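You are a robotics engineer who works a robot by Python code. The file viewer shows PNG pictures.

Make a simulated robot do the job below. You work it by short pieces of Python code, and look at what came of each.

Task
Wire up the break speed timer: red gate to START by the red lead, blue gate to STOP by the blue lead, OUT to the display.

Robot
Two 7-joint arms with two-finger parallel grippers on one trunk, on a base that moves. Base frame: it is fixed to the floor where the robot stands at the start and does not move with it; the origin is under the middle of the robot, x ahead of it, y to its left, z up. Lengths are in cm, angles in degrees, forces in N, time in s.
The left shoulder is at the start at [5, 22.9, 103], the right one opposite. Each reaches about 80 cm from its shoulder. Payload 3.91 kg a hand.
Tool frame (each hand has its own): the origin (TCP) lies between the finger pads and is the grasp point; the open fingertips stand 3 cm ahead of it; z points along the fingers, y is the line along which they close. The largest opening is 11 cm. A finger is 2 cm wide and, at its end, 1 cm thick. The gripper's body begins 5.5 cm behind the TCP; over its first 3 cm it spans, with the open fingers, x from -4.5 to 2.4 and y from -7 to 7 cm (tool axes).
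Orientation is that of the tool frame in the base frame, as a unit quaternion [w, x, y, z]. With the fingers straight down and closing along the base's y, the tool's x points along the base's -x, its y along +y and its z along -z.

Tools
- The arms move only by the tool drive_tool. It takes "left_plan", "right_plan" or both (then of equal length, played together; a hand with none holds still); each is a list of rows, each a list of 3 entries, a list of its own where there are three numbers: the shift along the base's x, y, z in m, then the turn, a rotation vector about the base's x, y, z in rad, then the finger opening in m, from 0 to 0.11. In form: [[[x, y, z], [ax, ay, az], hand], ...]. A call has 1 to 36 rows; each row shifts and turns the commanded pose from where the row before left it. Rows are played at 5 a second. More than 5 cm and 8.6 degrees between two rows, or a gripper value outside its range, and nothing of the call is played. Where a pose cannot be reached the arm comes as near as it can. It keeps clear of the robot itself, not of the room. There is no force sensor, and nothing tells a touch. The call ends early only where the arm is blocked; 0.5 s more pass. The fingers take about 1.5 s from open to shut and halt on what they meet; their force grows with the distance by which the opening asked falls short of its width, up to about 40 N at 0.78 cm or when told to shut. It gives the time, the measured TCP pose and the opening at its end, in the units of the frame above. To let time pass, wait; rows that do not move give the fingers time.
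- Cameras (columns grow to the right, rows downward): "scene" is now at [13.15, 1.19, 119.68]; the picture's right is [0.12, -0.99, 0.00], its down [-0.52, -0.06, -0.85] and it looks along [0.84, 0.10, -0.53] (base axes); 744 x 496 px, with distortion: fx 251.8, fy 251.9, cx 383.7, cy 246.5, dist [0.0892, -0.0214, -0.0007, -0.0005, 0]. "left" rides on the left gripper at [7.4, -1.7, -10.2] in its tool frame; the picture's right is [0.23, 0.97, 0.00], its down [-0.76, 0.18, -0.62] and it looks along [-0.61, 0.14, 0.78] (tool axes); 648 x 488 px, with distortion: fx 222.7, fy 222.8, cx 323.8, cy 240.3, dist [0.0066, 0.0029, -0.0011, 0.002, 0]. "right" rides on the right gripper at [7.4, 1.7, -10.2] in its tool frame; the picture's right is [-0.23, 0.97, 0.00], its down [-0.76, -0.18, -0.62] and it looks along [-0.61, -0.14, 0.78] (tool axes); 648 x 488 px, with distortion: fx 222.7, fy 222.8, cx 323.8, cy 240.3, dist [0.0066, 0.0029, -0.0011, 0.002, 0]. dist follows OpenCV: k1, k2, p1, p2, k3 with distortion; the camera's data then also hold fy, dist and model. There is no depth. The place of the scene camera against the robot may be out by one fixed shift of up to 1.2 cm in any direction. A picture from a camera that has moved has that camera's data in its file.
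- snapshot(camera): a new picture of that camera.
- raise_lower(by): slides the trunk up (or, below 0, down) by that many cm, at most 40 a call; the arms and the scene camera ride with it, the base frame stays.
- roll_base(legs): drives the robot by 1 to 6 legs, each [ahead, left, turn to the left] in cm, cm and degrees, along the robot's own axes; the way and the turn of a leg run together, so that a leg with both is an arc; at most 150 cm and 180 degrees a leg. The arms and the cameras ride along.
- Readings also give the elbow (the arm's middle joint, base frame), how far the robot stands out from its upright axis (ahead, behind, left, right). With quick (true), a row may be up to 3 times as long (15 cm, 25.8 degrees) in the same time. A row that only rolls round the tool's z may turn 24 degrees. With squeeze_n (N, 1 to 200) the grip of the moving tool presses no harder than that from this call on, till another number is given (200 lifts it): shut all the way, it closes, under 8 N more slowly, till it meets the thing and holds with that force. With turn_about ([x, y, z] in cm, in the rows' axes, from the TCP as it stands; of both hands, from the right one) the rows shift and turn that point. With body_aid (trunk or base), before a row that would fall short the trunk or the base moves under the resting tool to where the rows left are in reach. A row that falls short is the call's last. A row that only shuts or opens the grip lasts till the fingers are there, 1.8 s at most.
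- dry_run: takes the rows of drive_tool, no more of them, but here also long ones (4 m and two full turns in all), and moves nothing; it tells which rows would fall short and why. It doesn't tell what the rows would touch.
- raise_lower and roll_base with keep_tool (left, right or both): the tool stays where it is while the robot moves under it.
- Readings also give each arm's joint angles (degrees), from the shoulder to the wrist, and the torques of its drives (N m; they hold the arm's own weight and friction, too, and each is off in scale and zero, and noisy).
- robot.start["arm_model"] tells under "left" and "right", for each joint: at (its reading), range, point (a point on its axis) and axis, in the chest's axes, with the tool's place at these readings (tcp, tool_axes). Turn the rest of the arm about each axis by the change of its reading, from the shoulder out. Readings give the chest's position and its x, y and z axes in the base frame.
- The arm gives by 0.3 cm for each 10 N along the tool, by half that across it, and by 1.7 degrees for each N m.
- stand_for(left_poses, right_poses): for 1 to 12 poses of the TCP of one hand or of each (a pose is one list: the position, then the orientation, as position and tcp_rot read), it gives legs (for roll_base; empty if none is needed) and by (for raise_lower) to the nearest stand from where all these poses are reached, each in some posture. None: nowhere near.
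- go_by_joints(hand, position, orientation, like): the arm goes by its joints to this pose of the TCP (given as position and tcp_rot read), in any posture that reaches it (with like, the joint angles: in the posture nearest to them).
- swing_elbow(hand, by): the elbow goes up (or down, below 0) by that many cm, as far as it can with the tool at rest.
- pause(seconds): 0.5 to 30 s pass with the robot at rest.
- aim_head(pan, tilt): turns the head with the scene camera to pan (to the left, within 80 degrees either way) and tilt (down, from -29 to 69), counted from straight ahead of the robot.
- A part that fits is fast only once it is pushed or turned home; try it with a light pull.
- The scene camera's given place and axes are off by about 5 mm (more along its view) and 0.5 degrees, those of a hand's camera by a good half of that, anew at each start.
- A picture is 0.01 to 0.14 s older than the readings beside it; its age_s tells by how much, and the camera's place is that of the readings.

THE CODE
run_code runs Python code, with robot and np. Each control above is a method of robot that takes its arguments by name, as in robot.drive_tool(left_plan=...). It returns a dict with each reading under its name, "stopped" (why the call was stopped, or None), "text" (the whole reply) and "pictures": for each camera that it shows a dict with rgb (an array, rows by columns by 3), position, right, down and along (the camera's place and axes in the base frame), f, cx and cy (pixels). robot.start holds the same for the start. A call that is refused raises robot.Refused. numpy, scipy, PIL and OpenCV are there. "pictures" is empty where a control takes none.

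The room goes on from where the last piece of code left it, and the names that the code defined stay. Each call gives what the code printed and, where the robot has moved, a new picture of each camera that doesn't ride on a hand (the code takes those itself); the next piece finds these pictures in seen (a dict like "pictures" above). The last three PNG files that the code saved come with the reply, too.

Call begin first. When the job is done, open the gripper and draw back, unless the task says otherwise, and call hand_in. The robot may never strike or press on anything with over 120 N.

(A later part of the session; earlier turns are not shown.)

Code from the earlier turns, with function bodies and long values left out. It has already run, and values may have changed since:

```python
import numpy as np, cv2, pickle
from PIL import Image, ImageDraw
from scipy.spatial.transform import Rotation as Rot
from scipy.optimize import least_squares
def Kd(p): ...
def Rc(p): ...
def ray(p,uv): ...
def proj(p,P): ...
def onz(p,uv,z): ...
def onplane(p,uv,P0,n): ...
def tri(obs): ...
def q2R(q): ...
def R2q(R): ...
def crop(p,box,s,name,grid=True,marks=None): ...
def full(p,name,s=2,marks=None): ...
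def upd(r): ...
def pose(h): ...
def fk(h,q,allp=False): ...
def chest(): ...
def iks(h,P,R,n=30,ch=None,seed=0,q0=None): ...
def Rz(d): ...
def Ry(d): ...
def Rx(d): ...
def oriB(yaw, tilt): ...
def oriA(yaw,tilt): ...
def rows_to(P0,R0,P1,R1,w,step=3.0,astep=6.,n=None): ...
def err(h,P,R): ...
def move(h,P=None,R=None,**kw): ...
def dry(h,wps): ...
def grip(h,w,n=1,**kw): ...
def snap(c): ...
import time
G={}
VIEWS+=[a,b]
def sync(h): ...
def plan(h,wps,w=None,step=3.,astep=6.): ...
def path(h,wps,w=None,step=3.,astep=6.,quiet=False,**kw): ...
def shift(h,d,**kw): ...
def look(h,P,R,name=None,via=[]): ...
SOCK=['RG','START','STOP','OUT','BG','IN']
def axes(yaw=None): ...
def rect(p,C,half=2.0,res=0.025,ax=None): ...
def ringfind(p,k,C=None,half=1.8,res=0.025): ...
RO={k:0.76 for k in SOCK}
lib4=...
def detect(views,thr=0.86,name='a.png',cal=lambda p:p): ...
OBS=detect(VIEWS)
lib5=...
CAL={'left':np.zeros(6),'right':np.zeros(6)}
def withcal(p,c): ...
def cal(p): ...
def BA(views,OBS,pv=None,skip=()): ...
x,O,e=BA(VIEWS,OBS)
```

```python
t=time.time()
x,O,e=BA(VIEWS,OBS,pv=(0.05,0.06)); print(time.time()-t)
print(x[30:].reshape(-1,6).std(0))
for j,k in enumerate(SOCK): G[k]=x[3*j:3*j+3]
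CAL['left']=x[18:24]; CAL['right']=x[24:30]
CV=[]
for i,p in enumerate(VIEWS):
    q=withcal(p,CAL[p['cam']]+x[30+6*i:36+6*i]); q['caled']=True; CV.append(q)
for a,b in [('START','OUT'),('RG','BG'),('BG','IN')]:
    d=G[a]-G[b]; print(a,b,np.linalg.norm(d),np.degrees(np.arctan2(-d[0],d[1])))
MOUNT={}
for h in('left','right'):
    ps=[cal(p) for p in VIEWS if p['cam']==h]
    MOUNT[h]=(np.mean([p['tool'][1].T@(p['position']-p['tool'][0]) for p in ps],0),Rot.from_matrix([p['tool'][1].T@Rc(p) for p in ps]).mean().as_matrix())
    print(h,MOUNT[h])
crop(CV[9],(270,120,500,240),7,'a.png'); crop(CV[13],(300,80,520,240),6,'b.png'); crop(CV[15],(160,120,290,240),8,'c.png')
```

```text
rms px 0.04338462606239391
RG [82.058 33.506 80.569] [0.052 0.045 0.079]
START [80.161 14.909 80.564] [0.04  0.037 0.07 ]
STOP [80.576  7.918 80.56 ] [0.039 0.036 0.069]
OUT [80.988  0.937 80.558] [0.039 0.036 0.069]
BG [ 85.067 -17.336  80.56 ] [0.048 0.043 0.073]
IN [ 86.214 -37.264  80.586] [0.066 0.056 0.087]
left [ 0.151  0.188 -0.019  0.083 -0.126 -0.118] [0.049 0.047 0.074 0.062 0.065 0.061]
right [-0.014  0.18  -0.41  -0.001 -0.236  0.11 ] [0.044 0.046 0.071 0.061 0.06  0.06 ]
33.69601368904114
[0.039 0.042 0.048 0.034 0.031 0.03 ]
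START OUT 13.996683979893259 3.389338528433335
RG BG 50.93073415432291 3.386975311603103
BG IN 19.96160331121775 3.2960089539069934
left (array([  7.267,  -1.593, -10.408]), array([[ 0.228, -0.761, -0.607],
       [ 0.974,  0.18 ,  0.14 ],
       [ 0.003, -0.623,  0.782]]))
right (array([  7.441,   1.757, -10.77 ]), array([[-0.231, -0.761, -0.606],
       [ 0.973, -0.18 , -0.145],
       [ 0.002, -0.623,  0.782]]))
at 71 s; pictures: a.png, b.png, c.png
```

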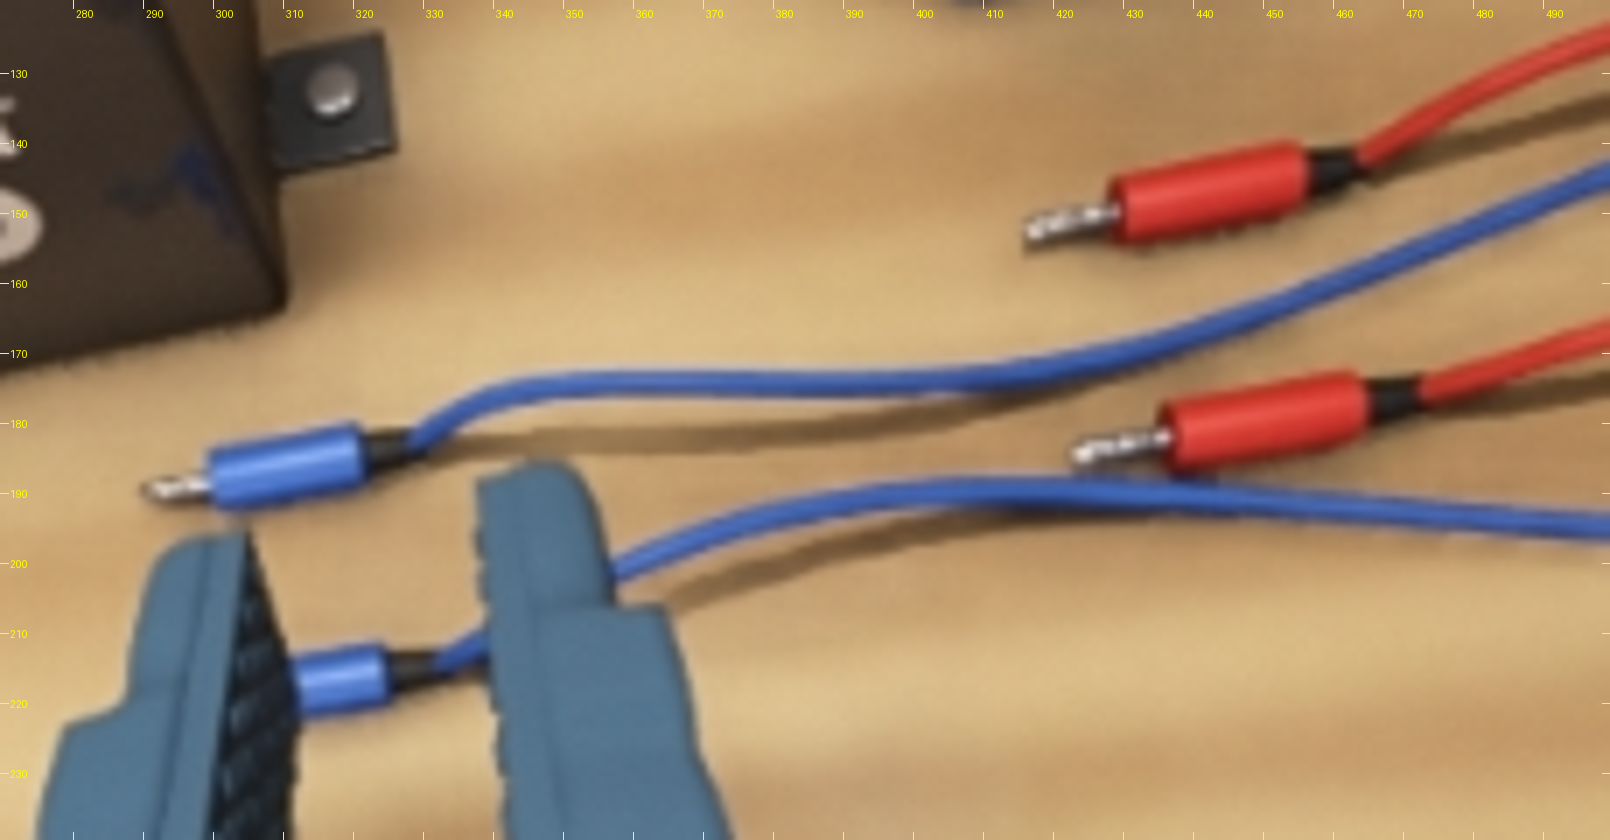

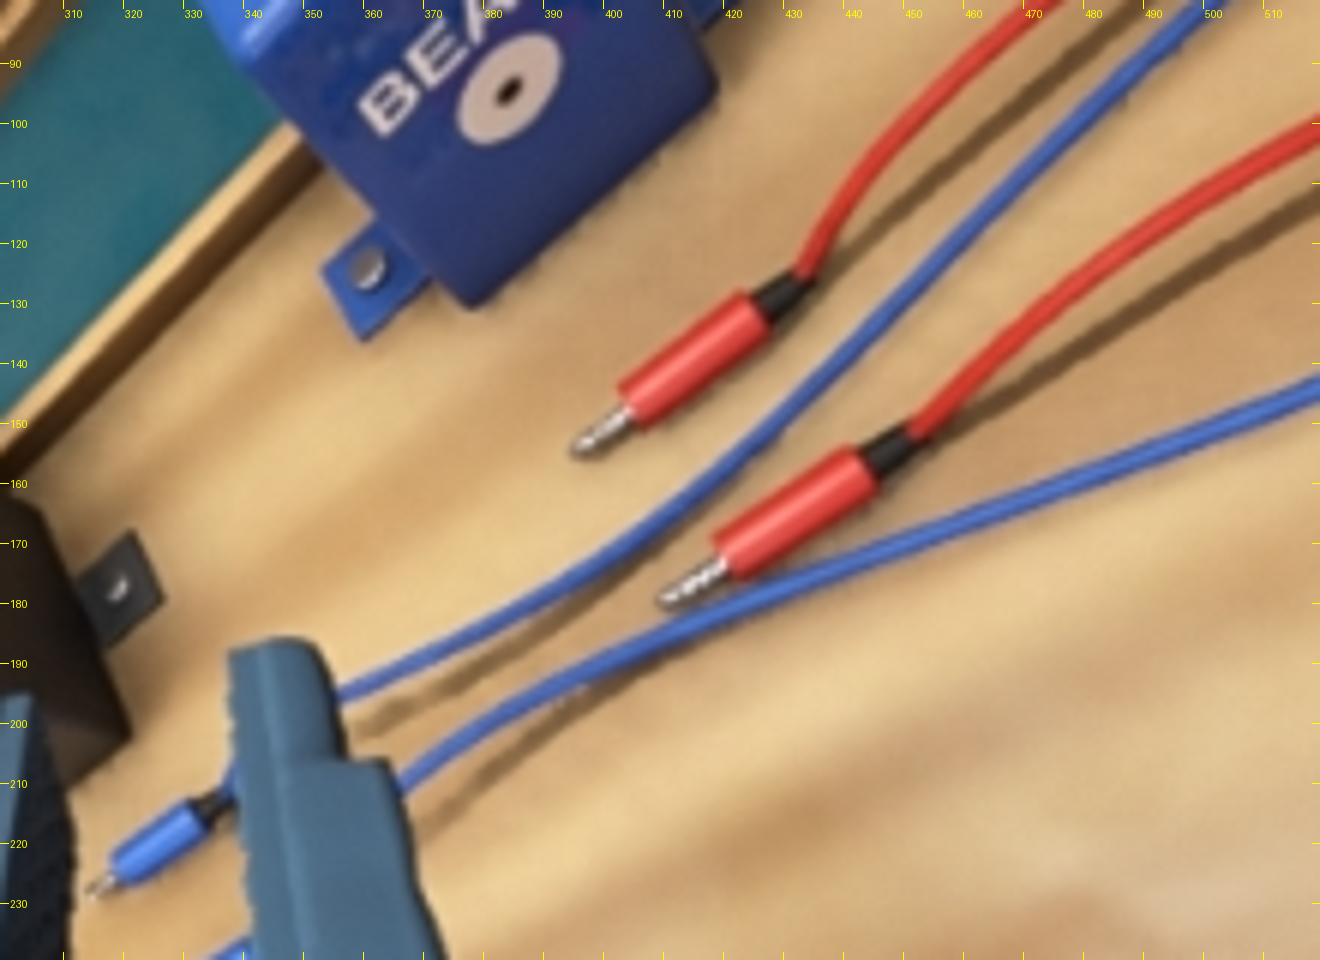

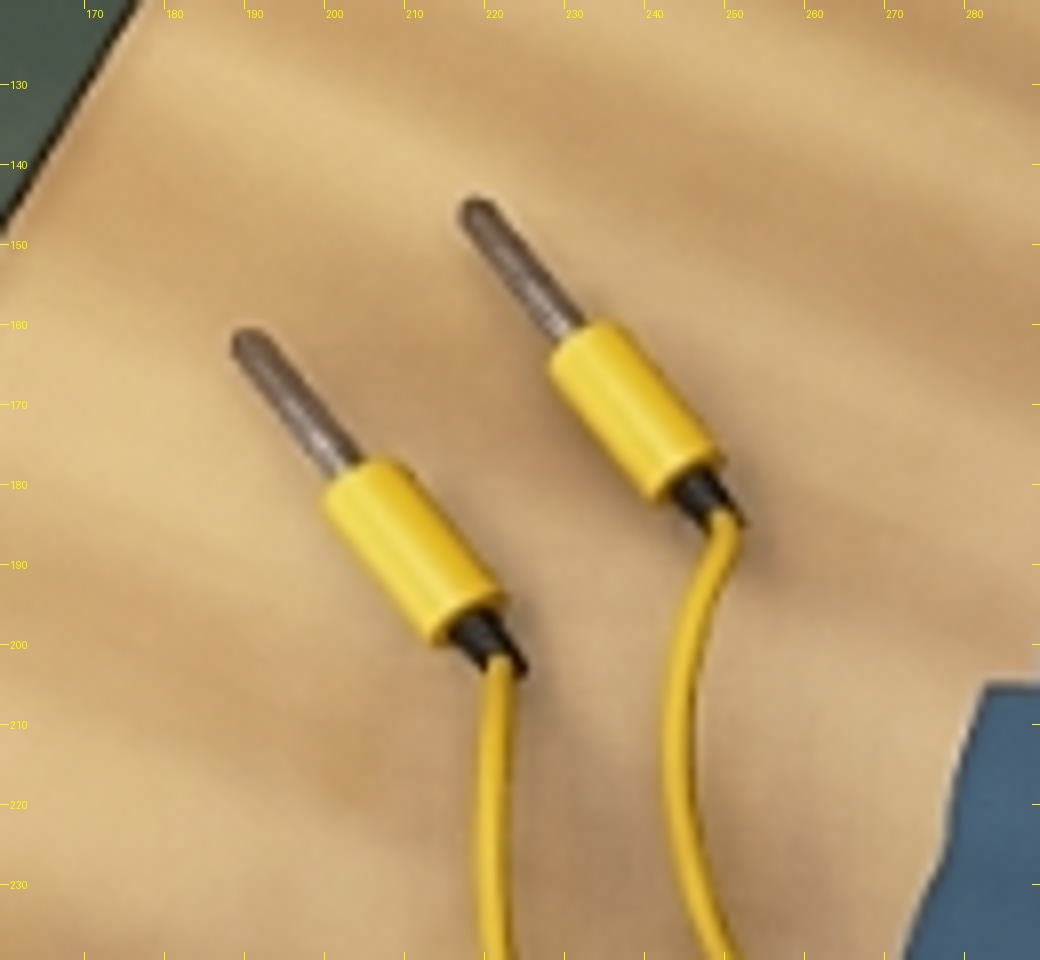

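```python
YAW=3.39
lib6=r'''
from scipy.spatial import ConvexHull
def dirv(yaw,pitch):
    y,p=np.radians([yaw,pitch]); return np.array([np.cos(p)*np.cos(y),np.cos(p)*np.sin(y),np.sin(p)])
def yp(d):
    d=d/np.linalg.norm(d); return np.degrees(np.arctan2(d[1],d[0])),np.degrees(np.arcsin(d[2]))
def circ(C,d,r,n=32):
    a=np.cross(d,[0.1,0.2,1.]); a/=np.linalg.norm(a); b=np.cross(d,a); t=np.linspace(0,2*np.pi,n,endpoint=False)
    return C+r*(np.outer(np.cos(t),a)+np.outer(np.sin(t),b))
def cylhull(p,A,B,r,r2=None):
    d=(B-A)/np.linalg.norm(B-A); uv=proj(p,np.vstack([circ(A,d,r),circ(B,d,r if r2 is None else r2)])); h=ConvexHull(uv); return uv[h.vertices],h.equations
def score(rgb,col):
    f=rgb.astype(np.float32); R,Gr,B=f[...,0],f[...,1],f[...,2]; s=R+Gr+B+30
    if col=='red': return (R-2*Gr+B)/s*3-0.45
    if col=='blue': return (B-R)/s*3-0.25
    if col=='yellow': return ((Gr-B)*1.0-(R-Gr)*0.5)/s*3-0.42
def contour(p,col,C,d,L,r,up=4,grow=4):
    poly,eq=cylhull(p,C-d*L/2,C+d*L/2,r)
    h,w=p['rgb'].shape[:2]
    x0,y0=np.floor(poly.min(0)-grow-3).astype(int); x1,y1=np.ceil(poly.max(0)+grow+3).astype(int)
    if x0<0 or y0<0 or x1>w or y1>h: return None
    sub=cv2.resize(p['rgb'][y0:y1,x0:x1],None,fx=up,fy=up,interpolation=cv2.INTER_CUBIC)
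    m=(score(sub,col)>0).astype(np.uint8)
    yy,xx=np.mgrid[:m.shape[0],:m.shape[1]]; X=(xx+.5)/up-.5+x0; Y=(yy+.5)/up-.5+y0
    sd=np.max(eq[:,0,None,None]*X+eq[:,1,None,None]*Y+eq[:,2,None,None],0)
    m&=(sd<grow)
    m=cv2.morphologyEx(m,cv2.MORPH_CLOSE,np.ones((5,5),np.uint8))
    n,lab=cv2.connectedComponents(m)
    if n<2: return None
    cnt=np.bincount(lab[sd<0],minlength=n); cnt[0]=0
    if cnt.max()==0: return None
    mm=(lab==cnt.argmax()).astype(np.uint8)
    c=max(cv2.findContours(mm,cv2.RETR_EXTERNAL,cv2.CHAIN_APPROX_NONE)[0],key=len)[:,0,:]
    return (c[::2]+.5)/up-.5+[x0,y0], mm.sum()/max(1,(sd<0).sum())
def fitplug(views,col,C,yaw,pitch=0,L=2.8,r=0.55,freeLr=False,zprior=None,pprior=None,iters=2,lo=0.75,hi=1.3,verbose=True):
    x=np.array([*C,yaw,pitch,L,r],float)
    for it in range(iters):
        cs=[]
        for p in views:
            X=(x[:3]-p['position'])@Rc(p)
            if X[2]<3: continue
            c=contour(p,col,x[:3],dirv(x[3],x[4]),x[5],x[6],grow=(6 if it==0 else 3))
            if c is not None and (lo-(.2 if it==0 else 0))<c[1]<hi+(.3 if it==0 else 0): cs.append((p,c[0]))
        if not cs: print('no contour'); return None,[]
        def f(x):
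            d=dirv(x[3],x[4]); res=[]
            for p,c in cs:
                poly,eq=cylhull(p,x[:3]-d*x[5]/2,x[:3]+d*x[5]/2,x[6]); res.append(np.max(c@eq[:,:2].T+eq[:,2],1))
            pr=[(x[5]-L)*(1 if freeLr else 300),(x[6]-r)*(1 if freeLr else 300)]
            if zprior is not None: pr.append((x[2]-zprior)*200)
            if pprior is not None: pr.append((x[4]-pprior)*5)
            return np.concatenate(res+[pr])
        s=least_squares(f,x,loss='soft_l1',f_scale=0.4,x_scale=[.1,.1,.1,2,2,.1,.05],max_nfev=30); x=s.x
    if verbose: print(col,'n',len(cs),'fit',x,'med',np.median(np.abs(s.fun)).round(2))
    return x,cs
PIN={'red':(1.4,0.175),'blue':(1.4,0.175),'yellow':(3.0,0.3175)}
def drawplug(p,x,col,half=22,s=7,cs=None,extra=[]):
    C=x[:3]; d=dirv(x[3],x[4]); uv=proj(p,C+d*0.5); box=[int(round(v)) for v in(uv[0]-half,uv[1]-half,uv[0]+half,uv[1]+half)]
    im=crop(p,box,s,None,grid=False); D=ImageDraw.Draw(im); T=lambda u:[tuple(v) for v in (np.atleast_2d(u)-box[:2]+.5)*s]
    F=C+d*x[5]/2
    for A,B,r in [(C-d*x[5]/2,F,x[6]),(F,F+d*PIN[col][0],PIN[col][1])]:
        poly,_=cylhull(p,A,B,r); D.line(T(np.vstack([poly,poly[:1]])),fill=(0,255,0))
    if cs is not None: D.point(T(cs),fill=(255,255,255))
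    for e in extra: u=proj(p,e); D.line(T(np.vstack([u,u[:1]])),fill=(0,255,255))
    return np.array(im)
def tile(ims,n,name):
    ims=list(ims)
    while len(ims)%n: ims.append(ims[0]*0)
    Image.fromarray(np.vstack([np.hstack(ims[i:i+n]) for i in range(0,len(ims),n)])).save(name)
'''
open('lib6.py','w').write(lib6); exec(lib6)
PL_={}; ims=[]
for k,col,yaw,L,r,vs in [('r1','red',93,2.8,.55,[5,9,10,11,12,13,18,19,21]),('r2','red',93,2.8,.55,[5,9,10,12,13,18,19,21]),('b1','blue',93,2.8,.55,[5,6,9,10,11,14,18,19,22]),('b2','blue',93,2.8,.55,[4,10,11,14,18,19,22]),('y1','yellow',35,3.4,.8,[1,3,6,7,15,16]),('y2','yellow',35,3.4,.8,[1,3,6,7,15,16])]:
    C=G[k]+[0,0,0]; C[2]=76.7
    if col=='yellow': C=onz(CV[15],(239,171) if k=='y1' else (211,188),76.9)
    xx,cs=fitplug([CV[i] for i in vs],col,C,yaw,0,L,r,freeLr=True,iters=3); PL_[k]=xx
    row=[drawplug(p,xx,col,24,5,c) for p,c in cs[:7]]
    ims+=row+[row[0]*0]*(7-len(row))
tile(ims,7,'a.png')
```

```text
red n 9 fit [ 80.48  -17.629  76.87   82.549 -17.1     2.616   0.533] med 0.24
red n 7 fit [ 76.65  -17.779  76.864  85.235 -17.93    2.601   0.55 ] med 0.34
blue n 9 fit [78.214 -2.913 76.723 94.046  3.41   2.549  0.504] med 0.17
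blue n 7 fit [74.372 -3.019 76.784 90.235 -5.833  2.396  0.494] med 0.17
yellow n 5 fit [77.975 57.446 76.902 60.316 -5.02   2.617  0.713] med 0.51
yellow n 2 fit [73.156 56.596 77.801  0.308 11.615  5.876  0.49 ] med 1.61
at 71 s; pictures: a.png
```

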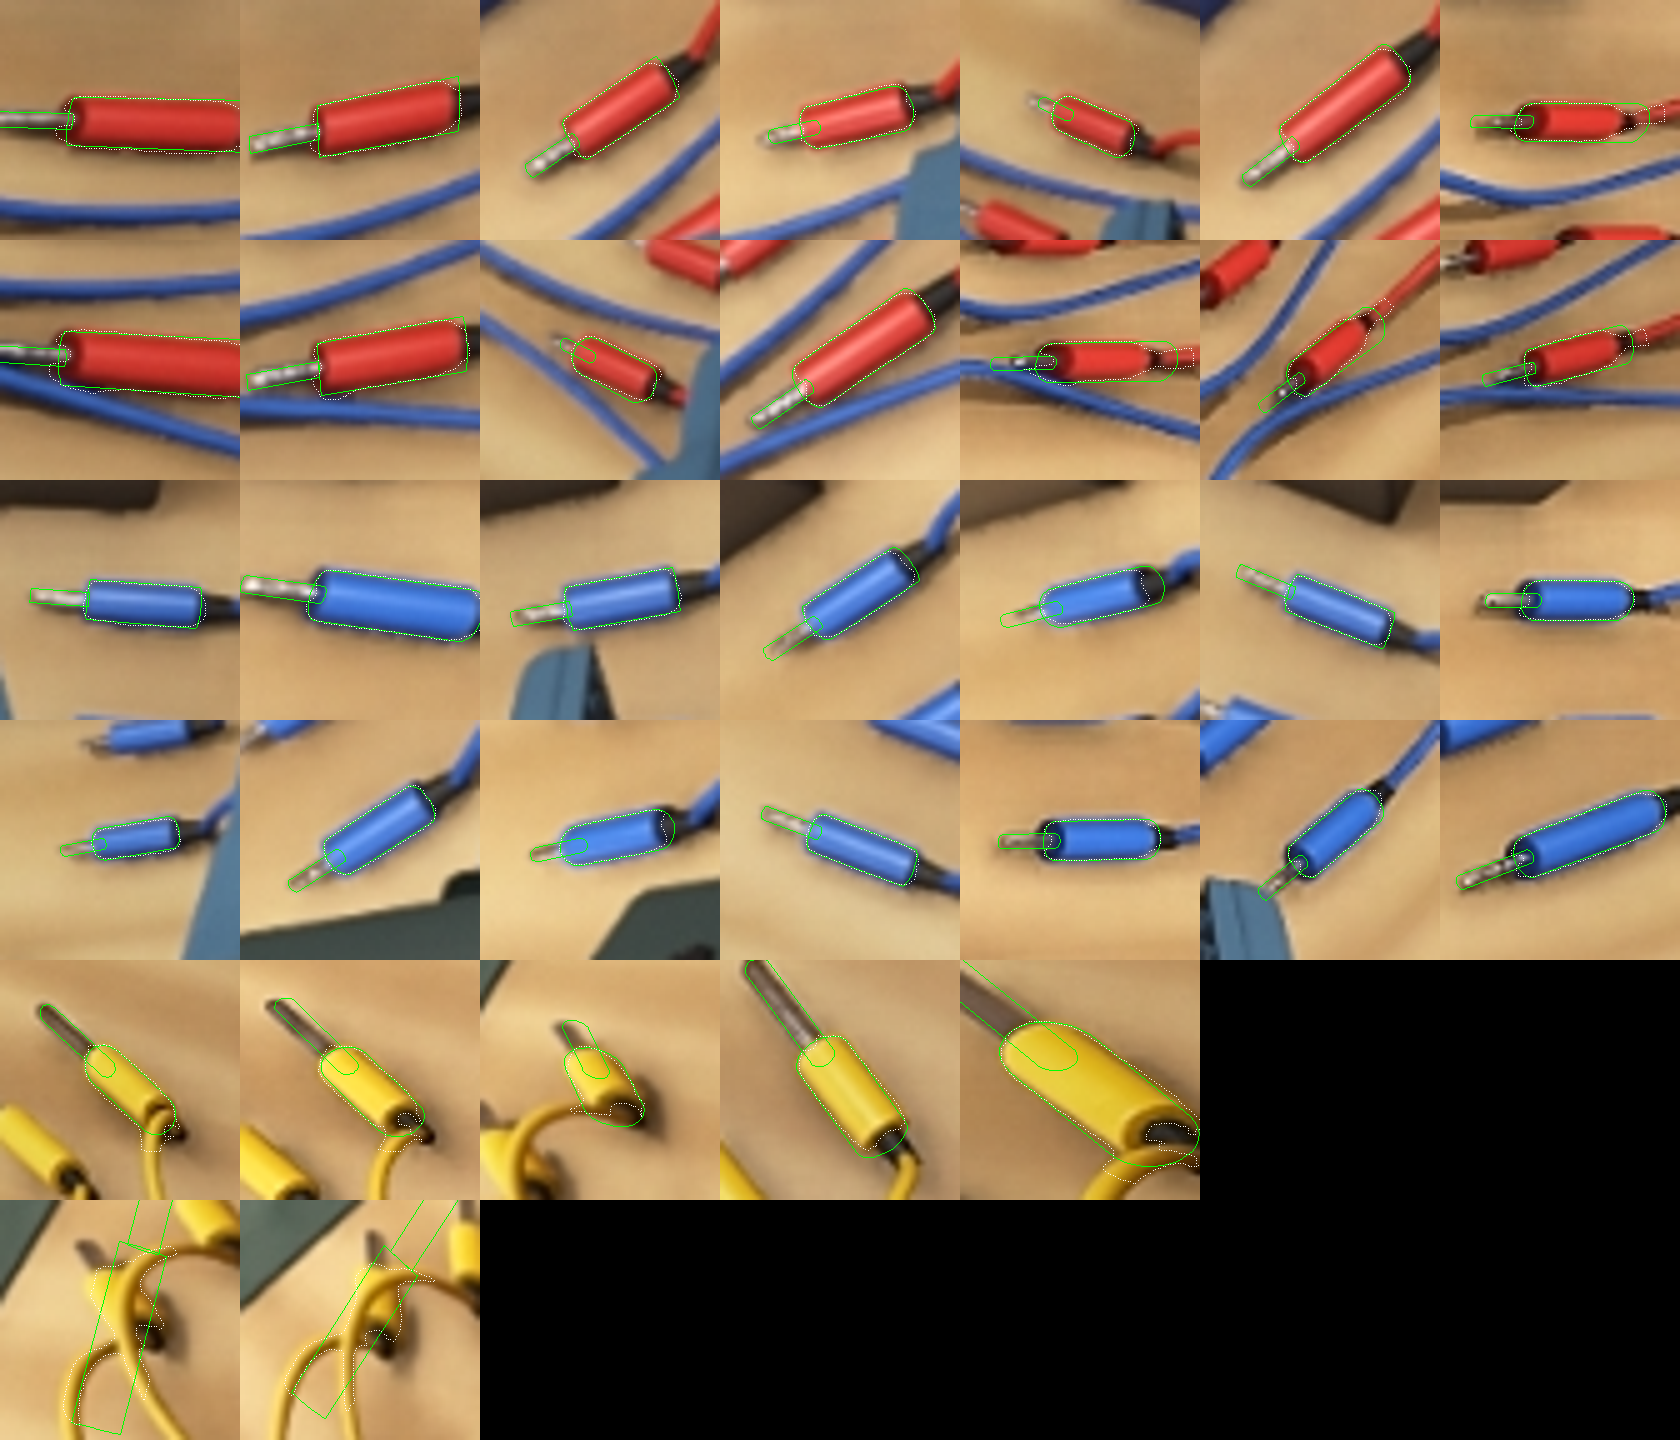

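```python
def crops(items,half,s,n,name,marks=None):
    ims=[]
    for p,X in items:
        uv=proj(p,X) if len(X)==3 else np.array(X); u,v=int(round(uv[0])),int(round(uv[1]))
        mk=None if marks is None else np.atleast_2d(proj(p,np.array(marks)))
        ims.append(np.array(crop(p,(u-half[0],v-half[1],u+half[0],v+half[1]),s,None,marks=mk)))
    tile(ims,n,name)
c=(PL_['r1'][:3]+PL_['r2'][:3])/2
crops([(CV[i],c) for i in (5,10,19,21)],(50,32),9,2,'a.png')
crops([(CV[i],(81.3,-3,76.1)) for i in (5,8,9,21)]+[(CV[i],(80,18.7,76.1)) for i in (6,18,21,22)],(20,20),10,4,'b.png')
```

```text
at 71 s; pictures: a.png, b.png
```

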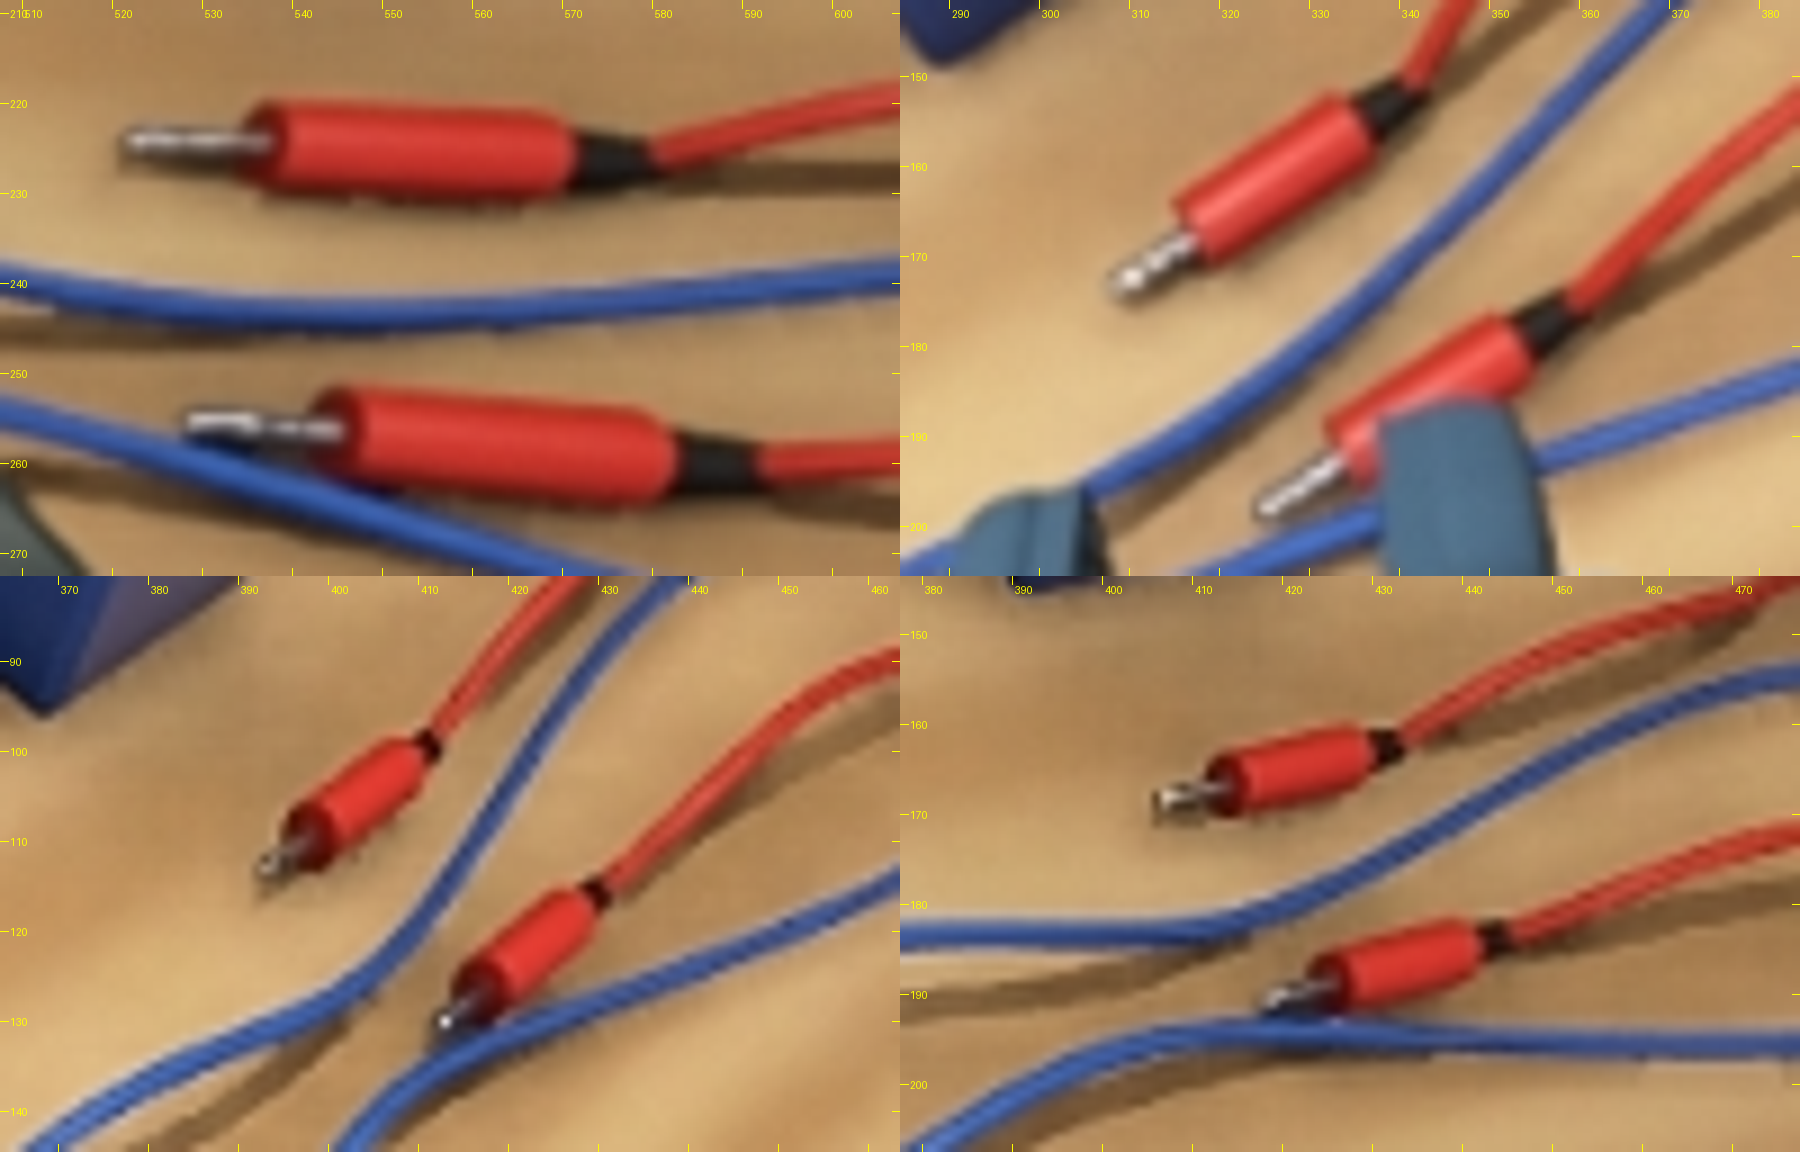

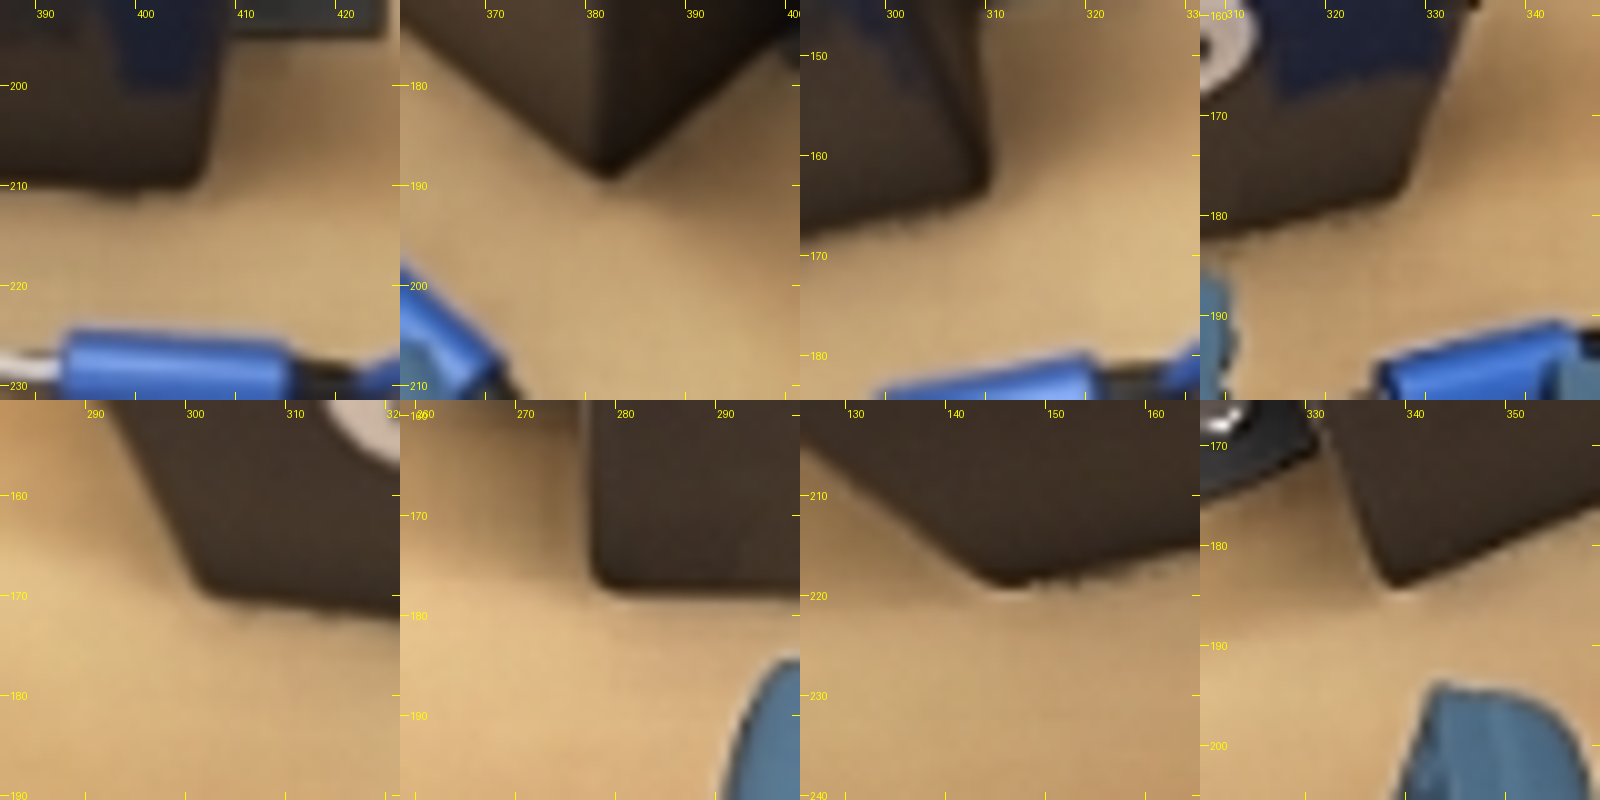

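```python
def T(d): 
    X,res=tri([(CV[i],uv) for i,uv in d.items()]); print(X,np.abs(res).max().round(2)); return X
t1=T({5:(521.5,224.8),10:(309,172.8),19:(393,113),21:(406.7,168.7),9:(416,152.3),13:(395,154.7)})
e1=T({5:(579.5,225.8),10:(341.5,151.8),9:(463.5,142.8),13:(433,126.5),21:(433,161.8)})
t2=T({5:(528,256.3),10:(324.5,198.8),19:(412.6,130.4),21:(418.5,191),9:(423,184.6),13:(409.3,180)})
e2=T({5:(591.3,260.2),10:(359.2,175.3),9:(472.3,176),13:(451.5,152),21:(445.3,183.3)})
print(yp(t1-e1),np.linalg.norm(t1-e1),yp(t2-e2),np.linalg.norm(t2-e2))
T({5:(406.5,210.5),8:(381.3,190),9:(310.8,163.8),21:(327.5,178.3)})
T({6:(301.5,170.3),18:(277.5,177.8),21:(145,220),22:(338,185)})
# plane sweep on the wood grain
def ortho(p,x0,x1,y0,y1,z,res=0.1):
    X,Y=np.meshgrid(np.arange(x1,x0,-res),np.arange(y1,y0,-res),indexing='ij')
    uv=proj(p,np.stack([X.ravel(),Y.ravel(),np.full(X.size,z)],1)).reshape(*X.shape,2).astype(np.float32)
    return cv2.remap(p['rgb'],uv[...,0],uv[...,1],cv2.INTER_CUBIC)
def bp(im):
    g=im.astype(np.float32).mean(2); return cv2.GaussianBlur(g,(0,0),2)-cv2.GaussianBlur(g,(0,0),8)
for (i,j,box) in [(1,15,(80,92,42,54)),(1,16,(80,90,42,54)),(3,15,(80,92,42,54)),(0,13,(62,71,-38,-22)),(0,10,(63,71,-38,-22))]:
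    zs=np.arange(75.4,77.01,.05); sc=[np.corrcoef(bp(ortho(CV[i],*box,z)).ravel(),bp(ortho(CV[j],*box,z)).ravel())[0,1] for z in zs]
    print(i,j,zs[np.argmax(sc)].round(2),max(sc).round(2))
```

```text
[ 80.546 -15.047  76.548] 0.87
[ 80.606 -19.681  76.848] 0.57
[ 76.615 -15.147  76.662] 0.75
[ 76.799 -19.876  76.834] 0.36
(np.float64(90.7418461423227), np.float64(-3.705957949016394)) 4.644745556654217 (np.float64(92.23193410733053), np.float64(-2.072243190274542)) 4.735772153789048
[81.308 -2.896 76.328] 0.57
[80.193 18.878 75.986] 0.29
1 15 76.9 0.58
1 16 76.2 1.0
3 15 76.95 0.65
0 13 76.75 0.02
0 10 76.8 0.1
at 71 s; pictures: none, as the robot has not moved
```

```python
ZT=76.2
def omap(p,x0,x1,y0,y1,z,res=0.04,name=None,marks=[],polys=[]):
    im=Image.fromarray(ortho(p,x0,x1,y0,y1,z,res)); D=ImageDraw.Draw(im)
    st=2 if res<0.06 else 5
    for X in range(int(np.ceil(x0/st))*st,int(x1)+1,st):
        v=(x1-X)/res; D.line([(0,v),(10,v)],fill=(255,255,0)); D.text((12,v-5),str(X),fill=(255,255,255))
        for Y in range(int(np.ceil(y0/st))*st,int(y1)+1,st):
            u=(y1-Y)/res; D.line([(u-1,v),(u+1,v)],fill=(0,0,0))
    for Y in range(int(np.ceil(y0/st))*st,int(y1)+1,st):
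        u=(y1-Y)/res; D.line([(u,0),(u,10)],fill=(255,255,0)); D.text((u-6,12),str(Y),fill=(255,255,255))
    for m in marks:
        u,v=(y1-m[1])/res,(x1-m[0])/res; D.line([(u-5,v),(u+5,v)],fill=(0,255,0)); D.line([(u,v-5),(u,v+5)],fill=(0,255,0))
    for pl in polys:
        D.line([((y1-m[1])/res,(x1-m[0])/res) for m in list(pl)+[pl[0]]],fill=(0,255,255))
    if name: im.save(name)
    return np.array(im)
a=omap(CV[10],66,88,-50,4,76.5,0.035); b=omap(CV[19],66,88,-50,4,76.5,0.035)
Image.fromarray(np.vstack([a,b])).save('a.png')
n=axes()[0]
print('disp top',onplane(CV[4],(441.5,55),G['IN'],n),onplane(CV[2],(412.5,92),G['IN'],n),onplane(CV[2],(571,49.5),G['IN'],n))
print('BG top',onplane(CV[4],(311,139),G['BG'],n),onplane(CV[4],(354,131),G['BG'],n))
print('timer top',onplane(CV[5],(227,157),G['OUT'],n),onplane(CV[5],(417,151),G['OUT'],n))
print('gate arm',tri([(CV[2],(313.5,38)),(CV[4],(331,62.5))]),tri([(CV[2],(304,116)),(CV[4],(319.5,114))]))
crop(cal(snap('left')) ,(0,0,648,300),2,'b.png')
PS=snap('scene'); crop(PS,(0,40,260,220),5,'c.png')
```

```text
disp top [ 85.75  -29.434  91.045] [ 85.759 -29.583  91.087] [ 86.66  -44.788  91.2  ]
BG top [ 84.906 -14.619  85.571] [ 85.238 -20.234  85.232]
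timer top [79.962 18.254 86.069] [81.218 -2.941 85.919]
gate arm (array([104.49 , -17.554,  85.368]), array([[-0.32 ,  0.018],
       [ 0.336, -0.006]])) (array([ 90.476, -15.51 ,  85.325]), array([[ 0.912, -0.091],
       [-0.851,  0.041]]))
at 71 s; pictures: a.png, b.png, c.png
```

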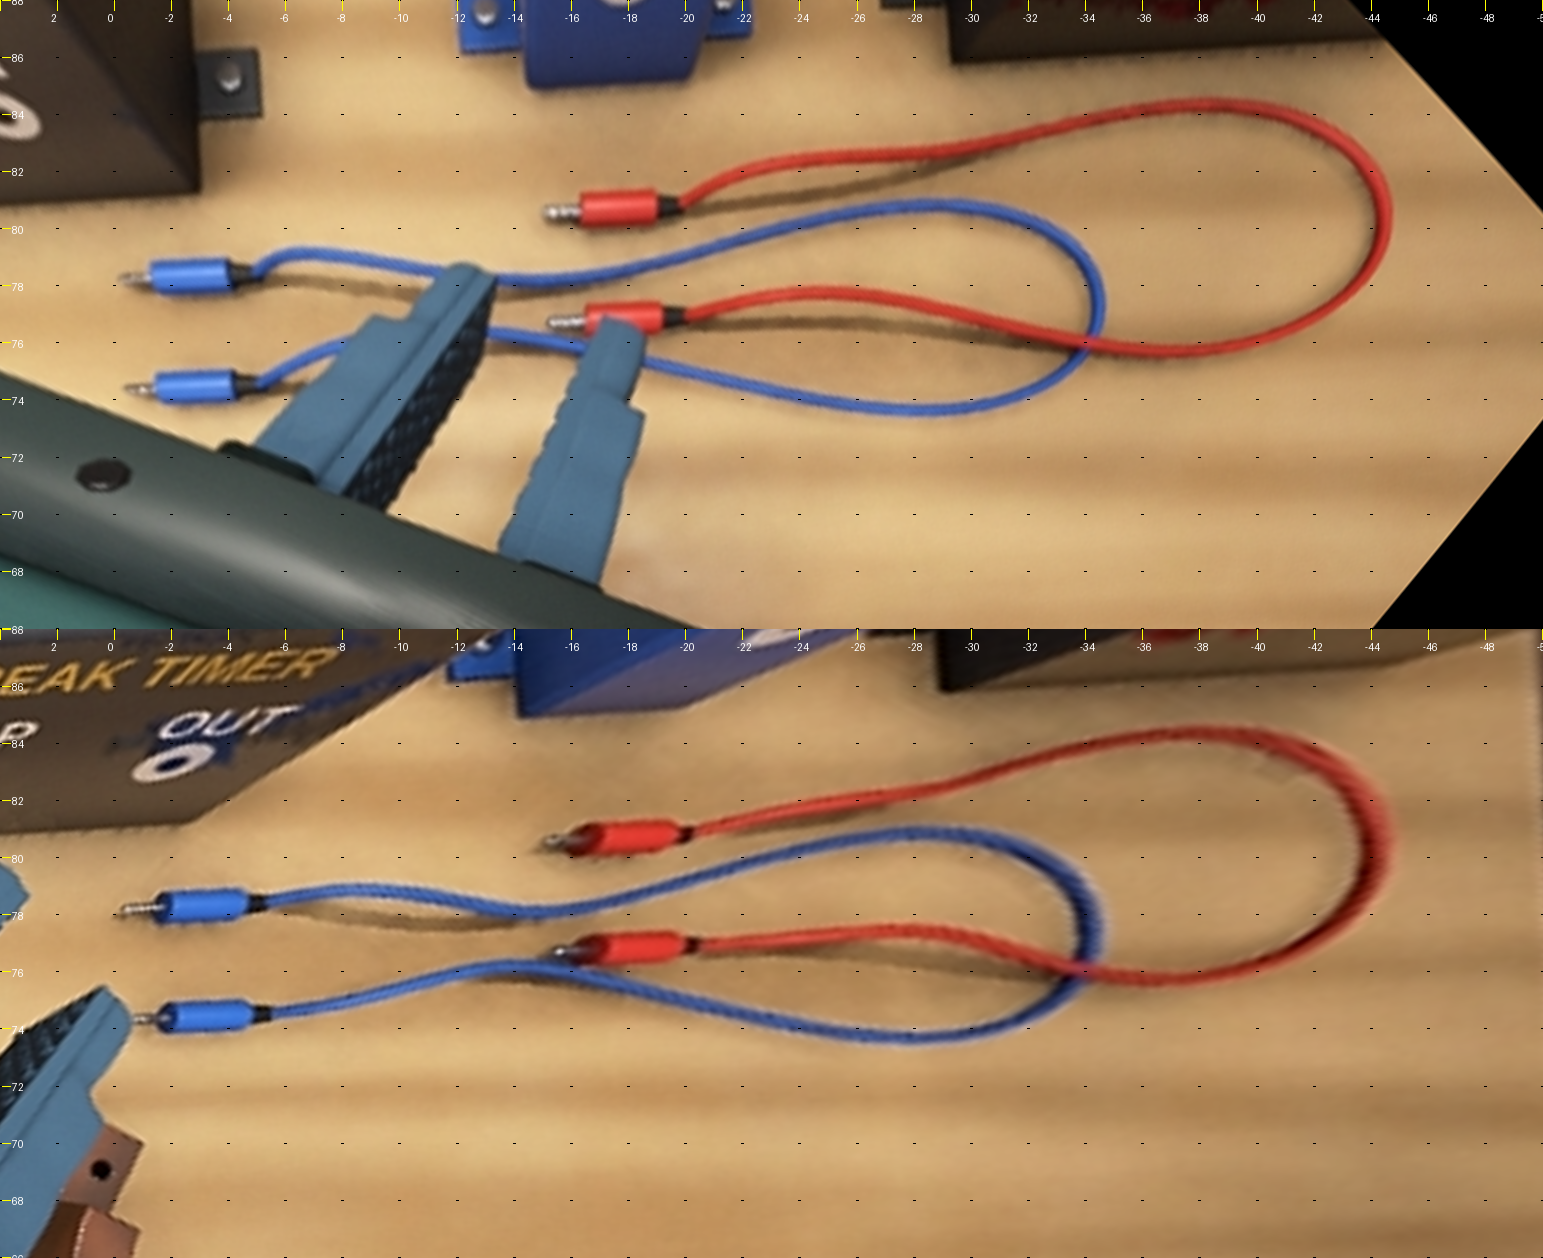

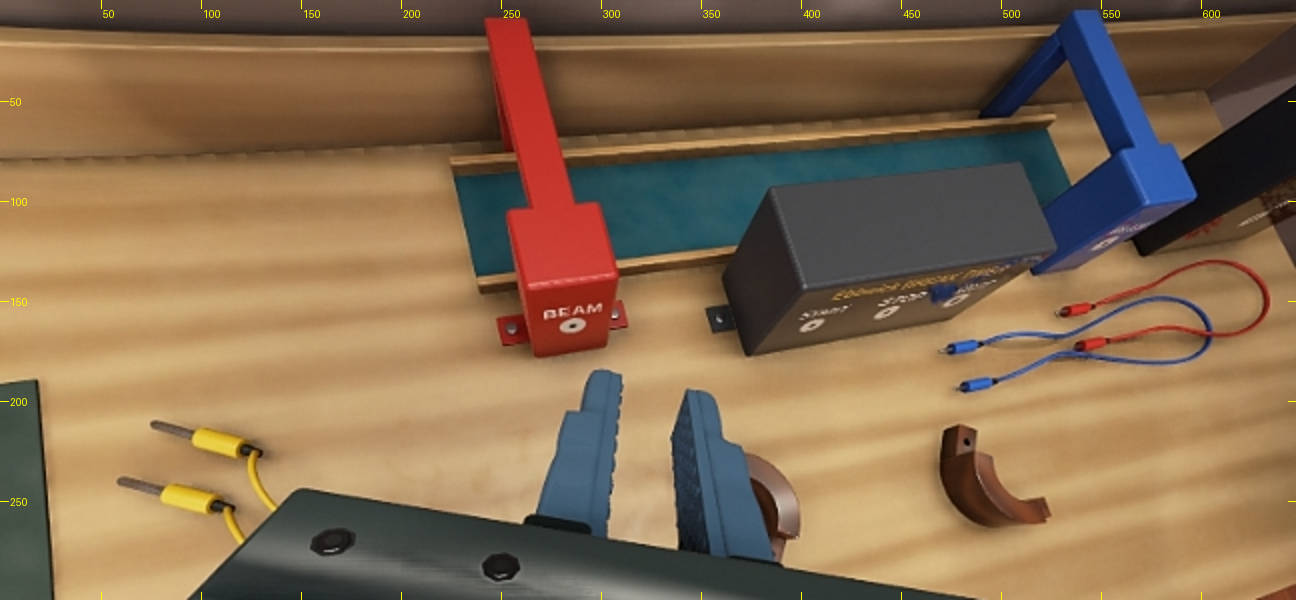

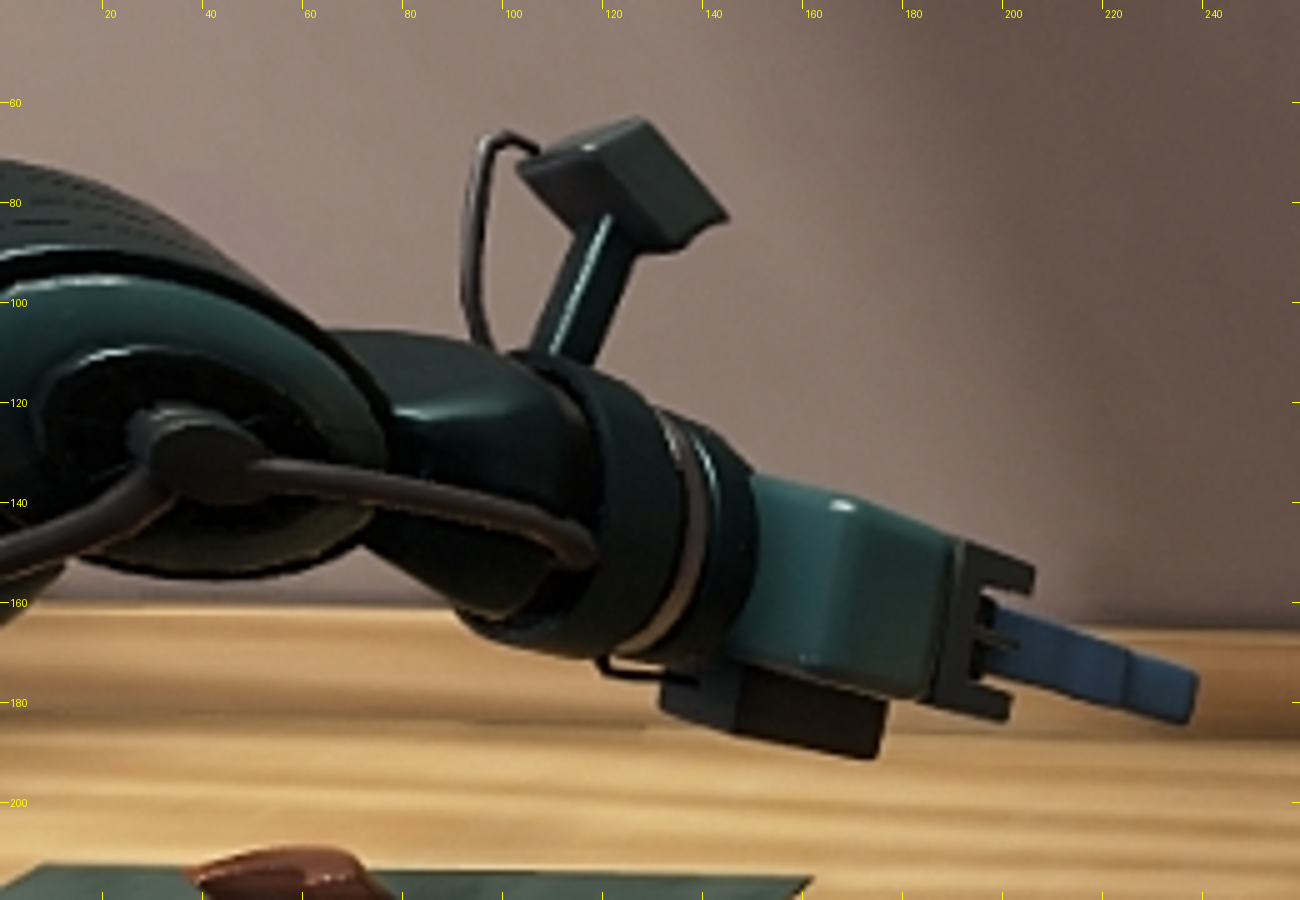

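```python
lib7=r'''
def boxpts(x0,x1,y0,y1,z0,z1,st=0.7):
    g=[np.linspace(a,b,max(2,int((b-a)/st)+2)) for a,b in((x0,x1),(y0,y1),(z0,z1))]
    P=np.stack(np.meshgrid(*g,indexing='ij'),-1).reshape(-1,3)
    on=(P[:,0]==x0)|(P[:,0]==x1)|(P[:,1]==y0)|(P[:,1]==y1)|(P[:,2]==z0)|(P[:,2]==z1); return P[on]
def handpts(h,w):
    sy=1 if h=='right' else -1
    parts={'tips':np.vstack([boxpts(-1,1,w/2,w/2+1,1.2,3),boxpts(-1,1,-w/2-1,-w/2,1.2,3)]),
     'fing':np.vstack([boxpts(-1,1,w/2,w/2+1.7,-5.5,1.2),boxpts(-1,1,-w/2-1.7,-w/2,-5.5,1.2)]),
     'body':np.vstack([boxpts(-2.6,2.6,-7,7,-11.5,-5.5),boxpts(-4.6,-2.4,-4,4,-12,-7)]),
     'cam':boxpts(5.5,10.5,sy*1.7-3,sy*1.7+3,-14,-9)}
    t=np.linspace(0,2*np.pi,24); parts['wrist']=np.vstack([np.stack([r*np.cos(t),r*np.sin(t),np.full(24,z)],1) for z,r in[(-11.5,4.5),(-13,4.8),(-15,5),(-17,5.5),(-19,6),(-22,5.5)]])
    return parts
def dev(k,yl,yr,depth,top): return (G[k],yl,yr,depth,top)
def obst():
    return {'timer':dev('STOP',11,-11,7.3,86.1),'RG':dev('RG',3,-3,21,85.7),'BG':dev('BG',3,-3,21,85.7),'disp':dev('IN',8,-8,6,91.3)}
EXTRA={'C1':((62,18,76),(72,27.5,79.4)),'C2':((60.5,-5.5,76),(71,4,79.4)),'block':((50,44,76),(62,62,81.5))}
def sdbox(P,lo,hi):
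    q=np.maximum(lo-P,P-hi); return np.linalg.norm(np.maximum(q,0),axis=1)+np.minimum(q.max(1),0)
def clear(h,P,R,w,other=None,show=3.0):
    out=[]
    for n,pts in handpts(h,w).items():
        Q=pts@R.T+P
        out.append((Q[:,2].min()-ZT,n,'table'))
        for k,(C,yl,yr,dp,top) in obst().items():
            out.append((sdbox((Q-C)@Rz(YAW),np.array([0,yr,-20]),np.array([dp,yl,top-C[2]])).min(),n,k))
        for k,(lo,hi) in EXTRA.items(): out.append((sdbox(Q,np.array(lo),np.array(hi)).min(),n,k))
    if other is not None:
        from scipy.spatial import cKDTree
        o='left' if h=='right' else 'right'
        A=np.vstack(list(handpts(h,w).values()))@R.T+P; B=np.vstack(list(handpts(o,other[2]).values()))@other[1].T+other[0]
        out.append((cKDTree(A).query(B)[0].min(),'hand','otherhand'))
    out.sort(); return [(round(float(d),2),a,b) for d,a,b in out if d<show]
def tipto(F,R): return np.array(F,float)-R@np.array([0,0,3.])
def campos(h,P,R): return P+R@MOUNT[h][0]
def fakecam(h,P,R):
    q=dict([p for p in VIEWS if p['cam']==h][0]); q['position']=P+R@MOUNT[h][0]; q['right'],q['down'],q['along']=(R@MOUNT[h][1]).T; return q
'''
open('lib7.py','w').write(lib7); exec(lib7)
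R=oriB(90,10); F=np.array([77.1,-23.3,76.8])
print(clear('right',tipto(F,R),R,3))
Ph=tipto(F+[-1,0,10],R); print(clear('right',Ph,R,3))
dry('right',[((72,-26,96),oriB(60,25)),(Ph,R)])
path('right',[((72,-26,96),oriB(60,25)),(Ph,R)],w=3)
a=cal(snap('right')); full(a,'a.png',marks=proj(a,[F,PL_['r2'][:3],t2,e2,t1,e1])); H1=a
```

```text
[(0.43, 'tips', 'table'), (1.87, 'body', 'disp'), (2.2, 'fing', 'table'), (2.2, 'body', 'BG')]
[]
every row is in reach
right at [76.08, -23.77, 89.81] err [-0.02   0.051  0.056] [0.5 0.2 0. ] w 3.01 q [104.4, 31.1, -109.0, 56.8, -63.7, 83.6, -67.5]
at 75 s; pictures: scene, a.png
```

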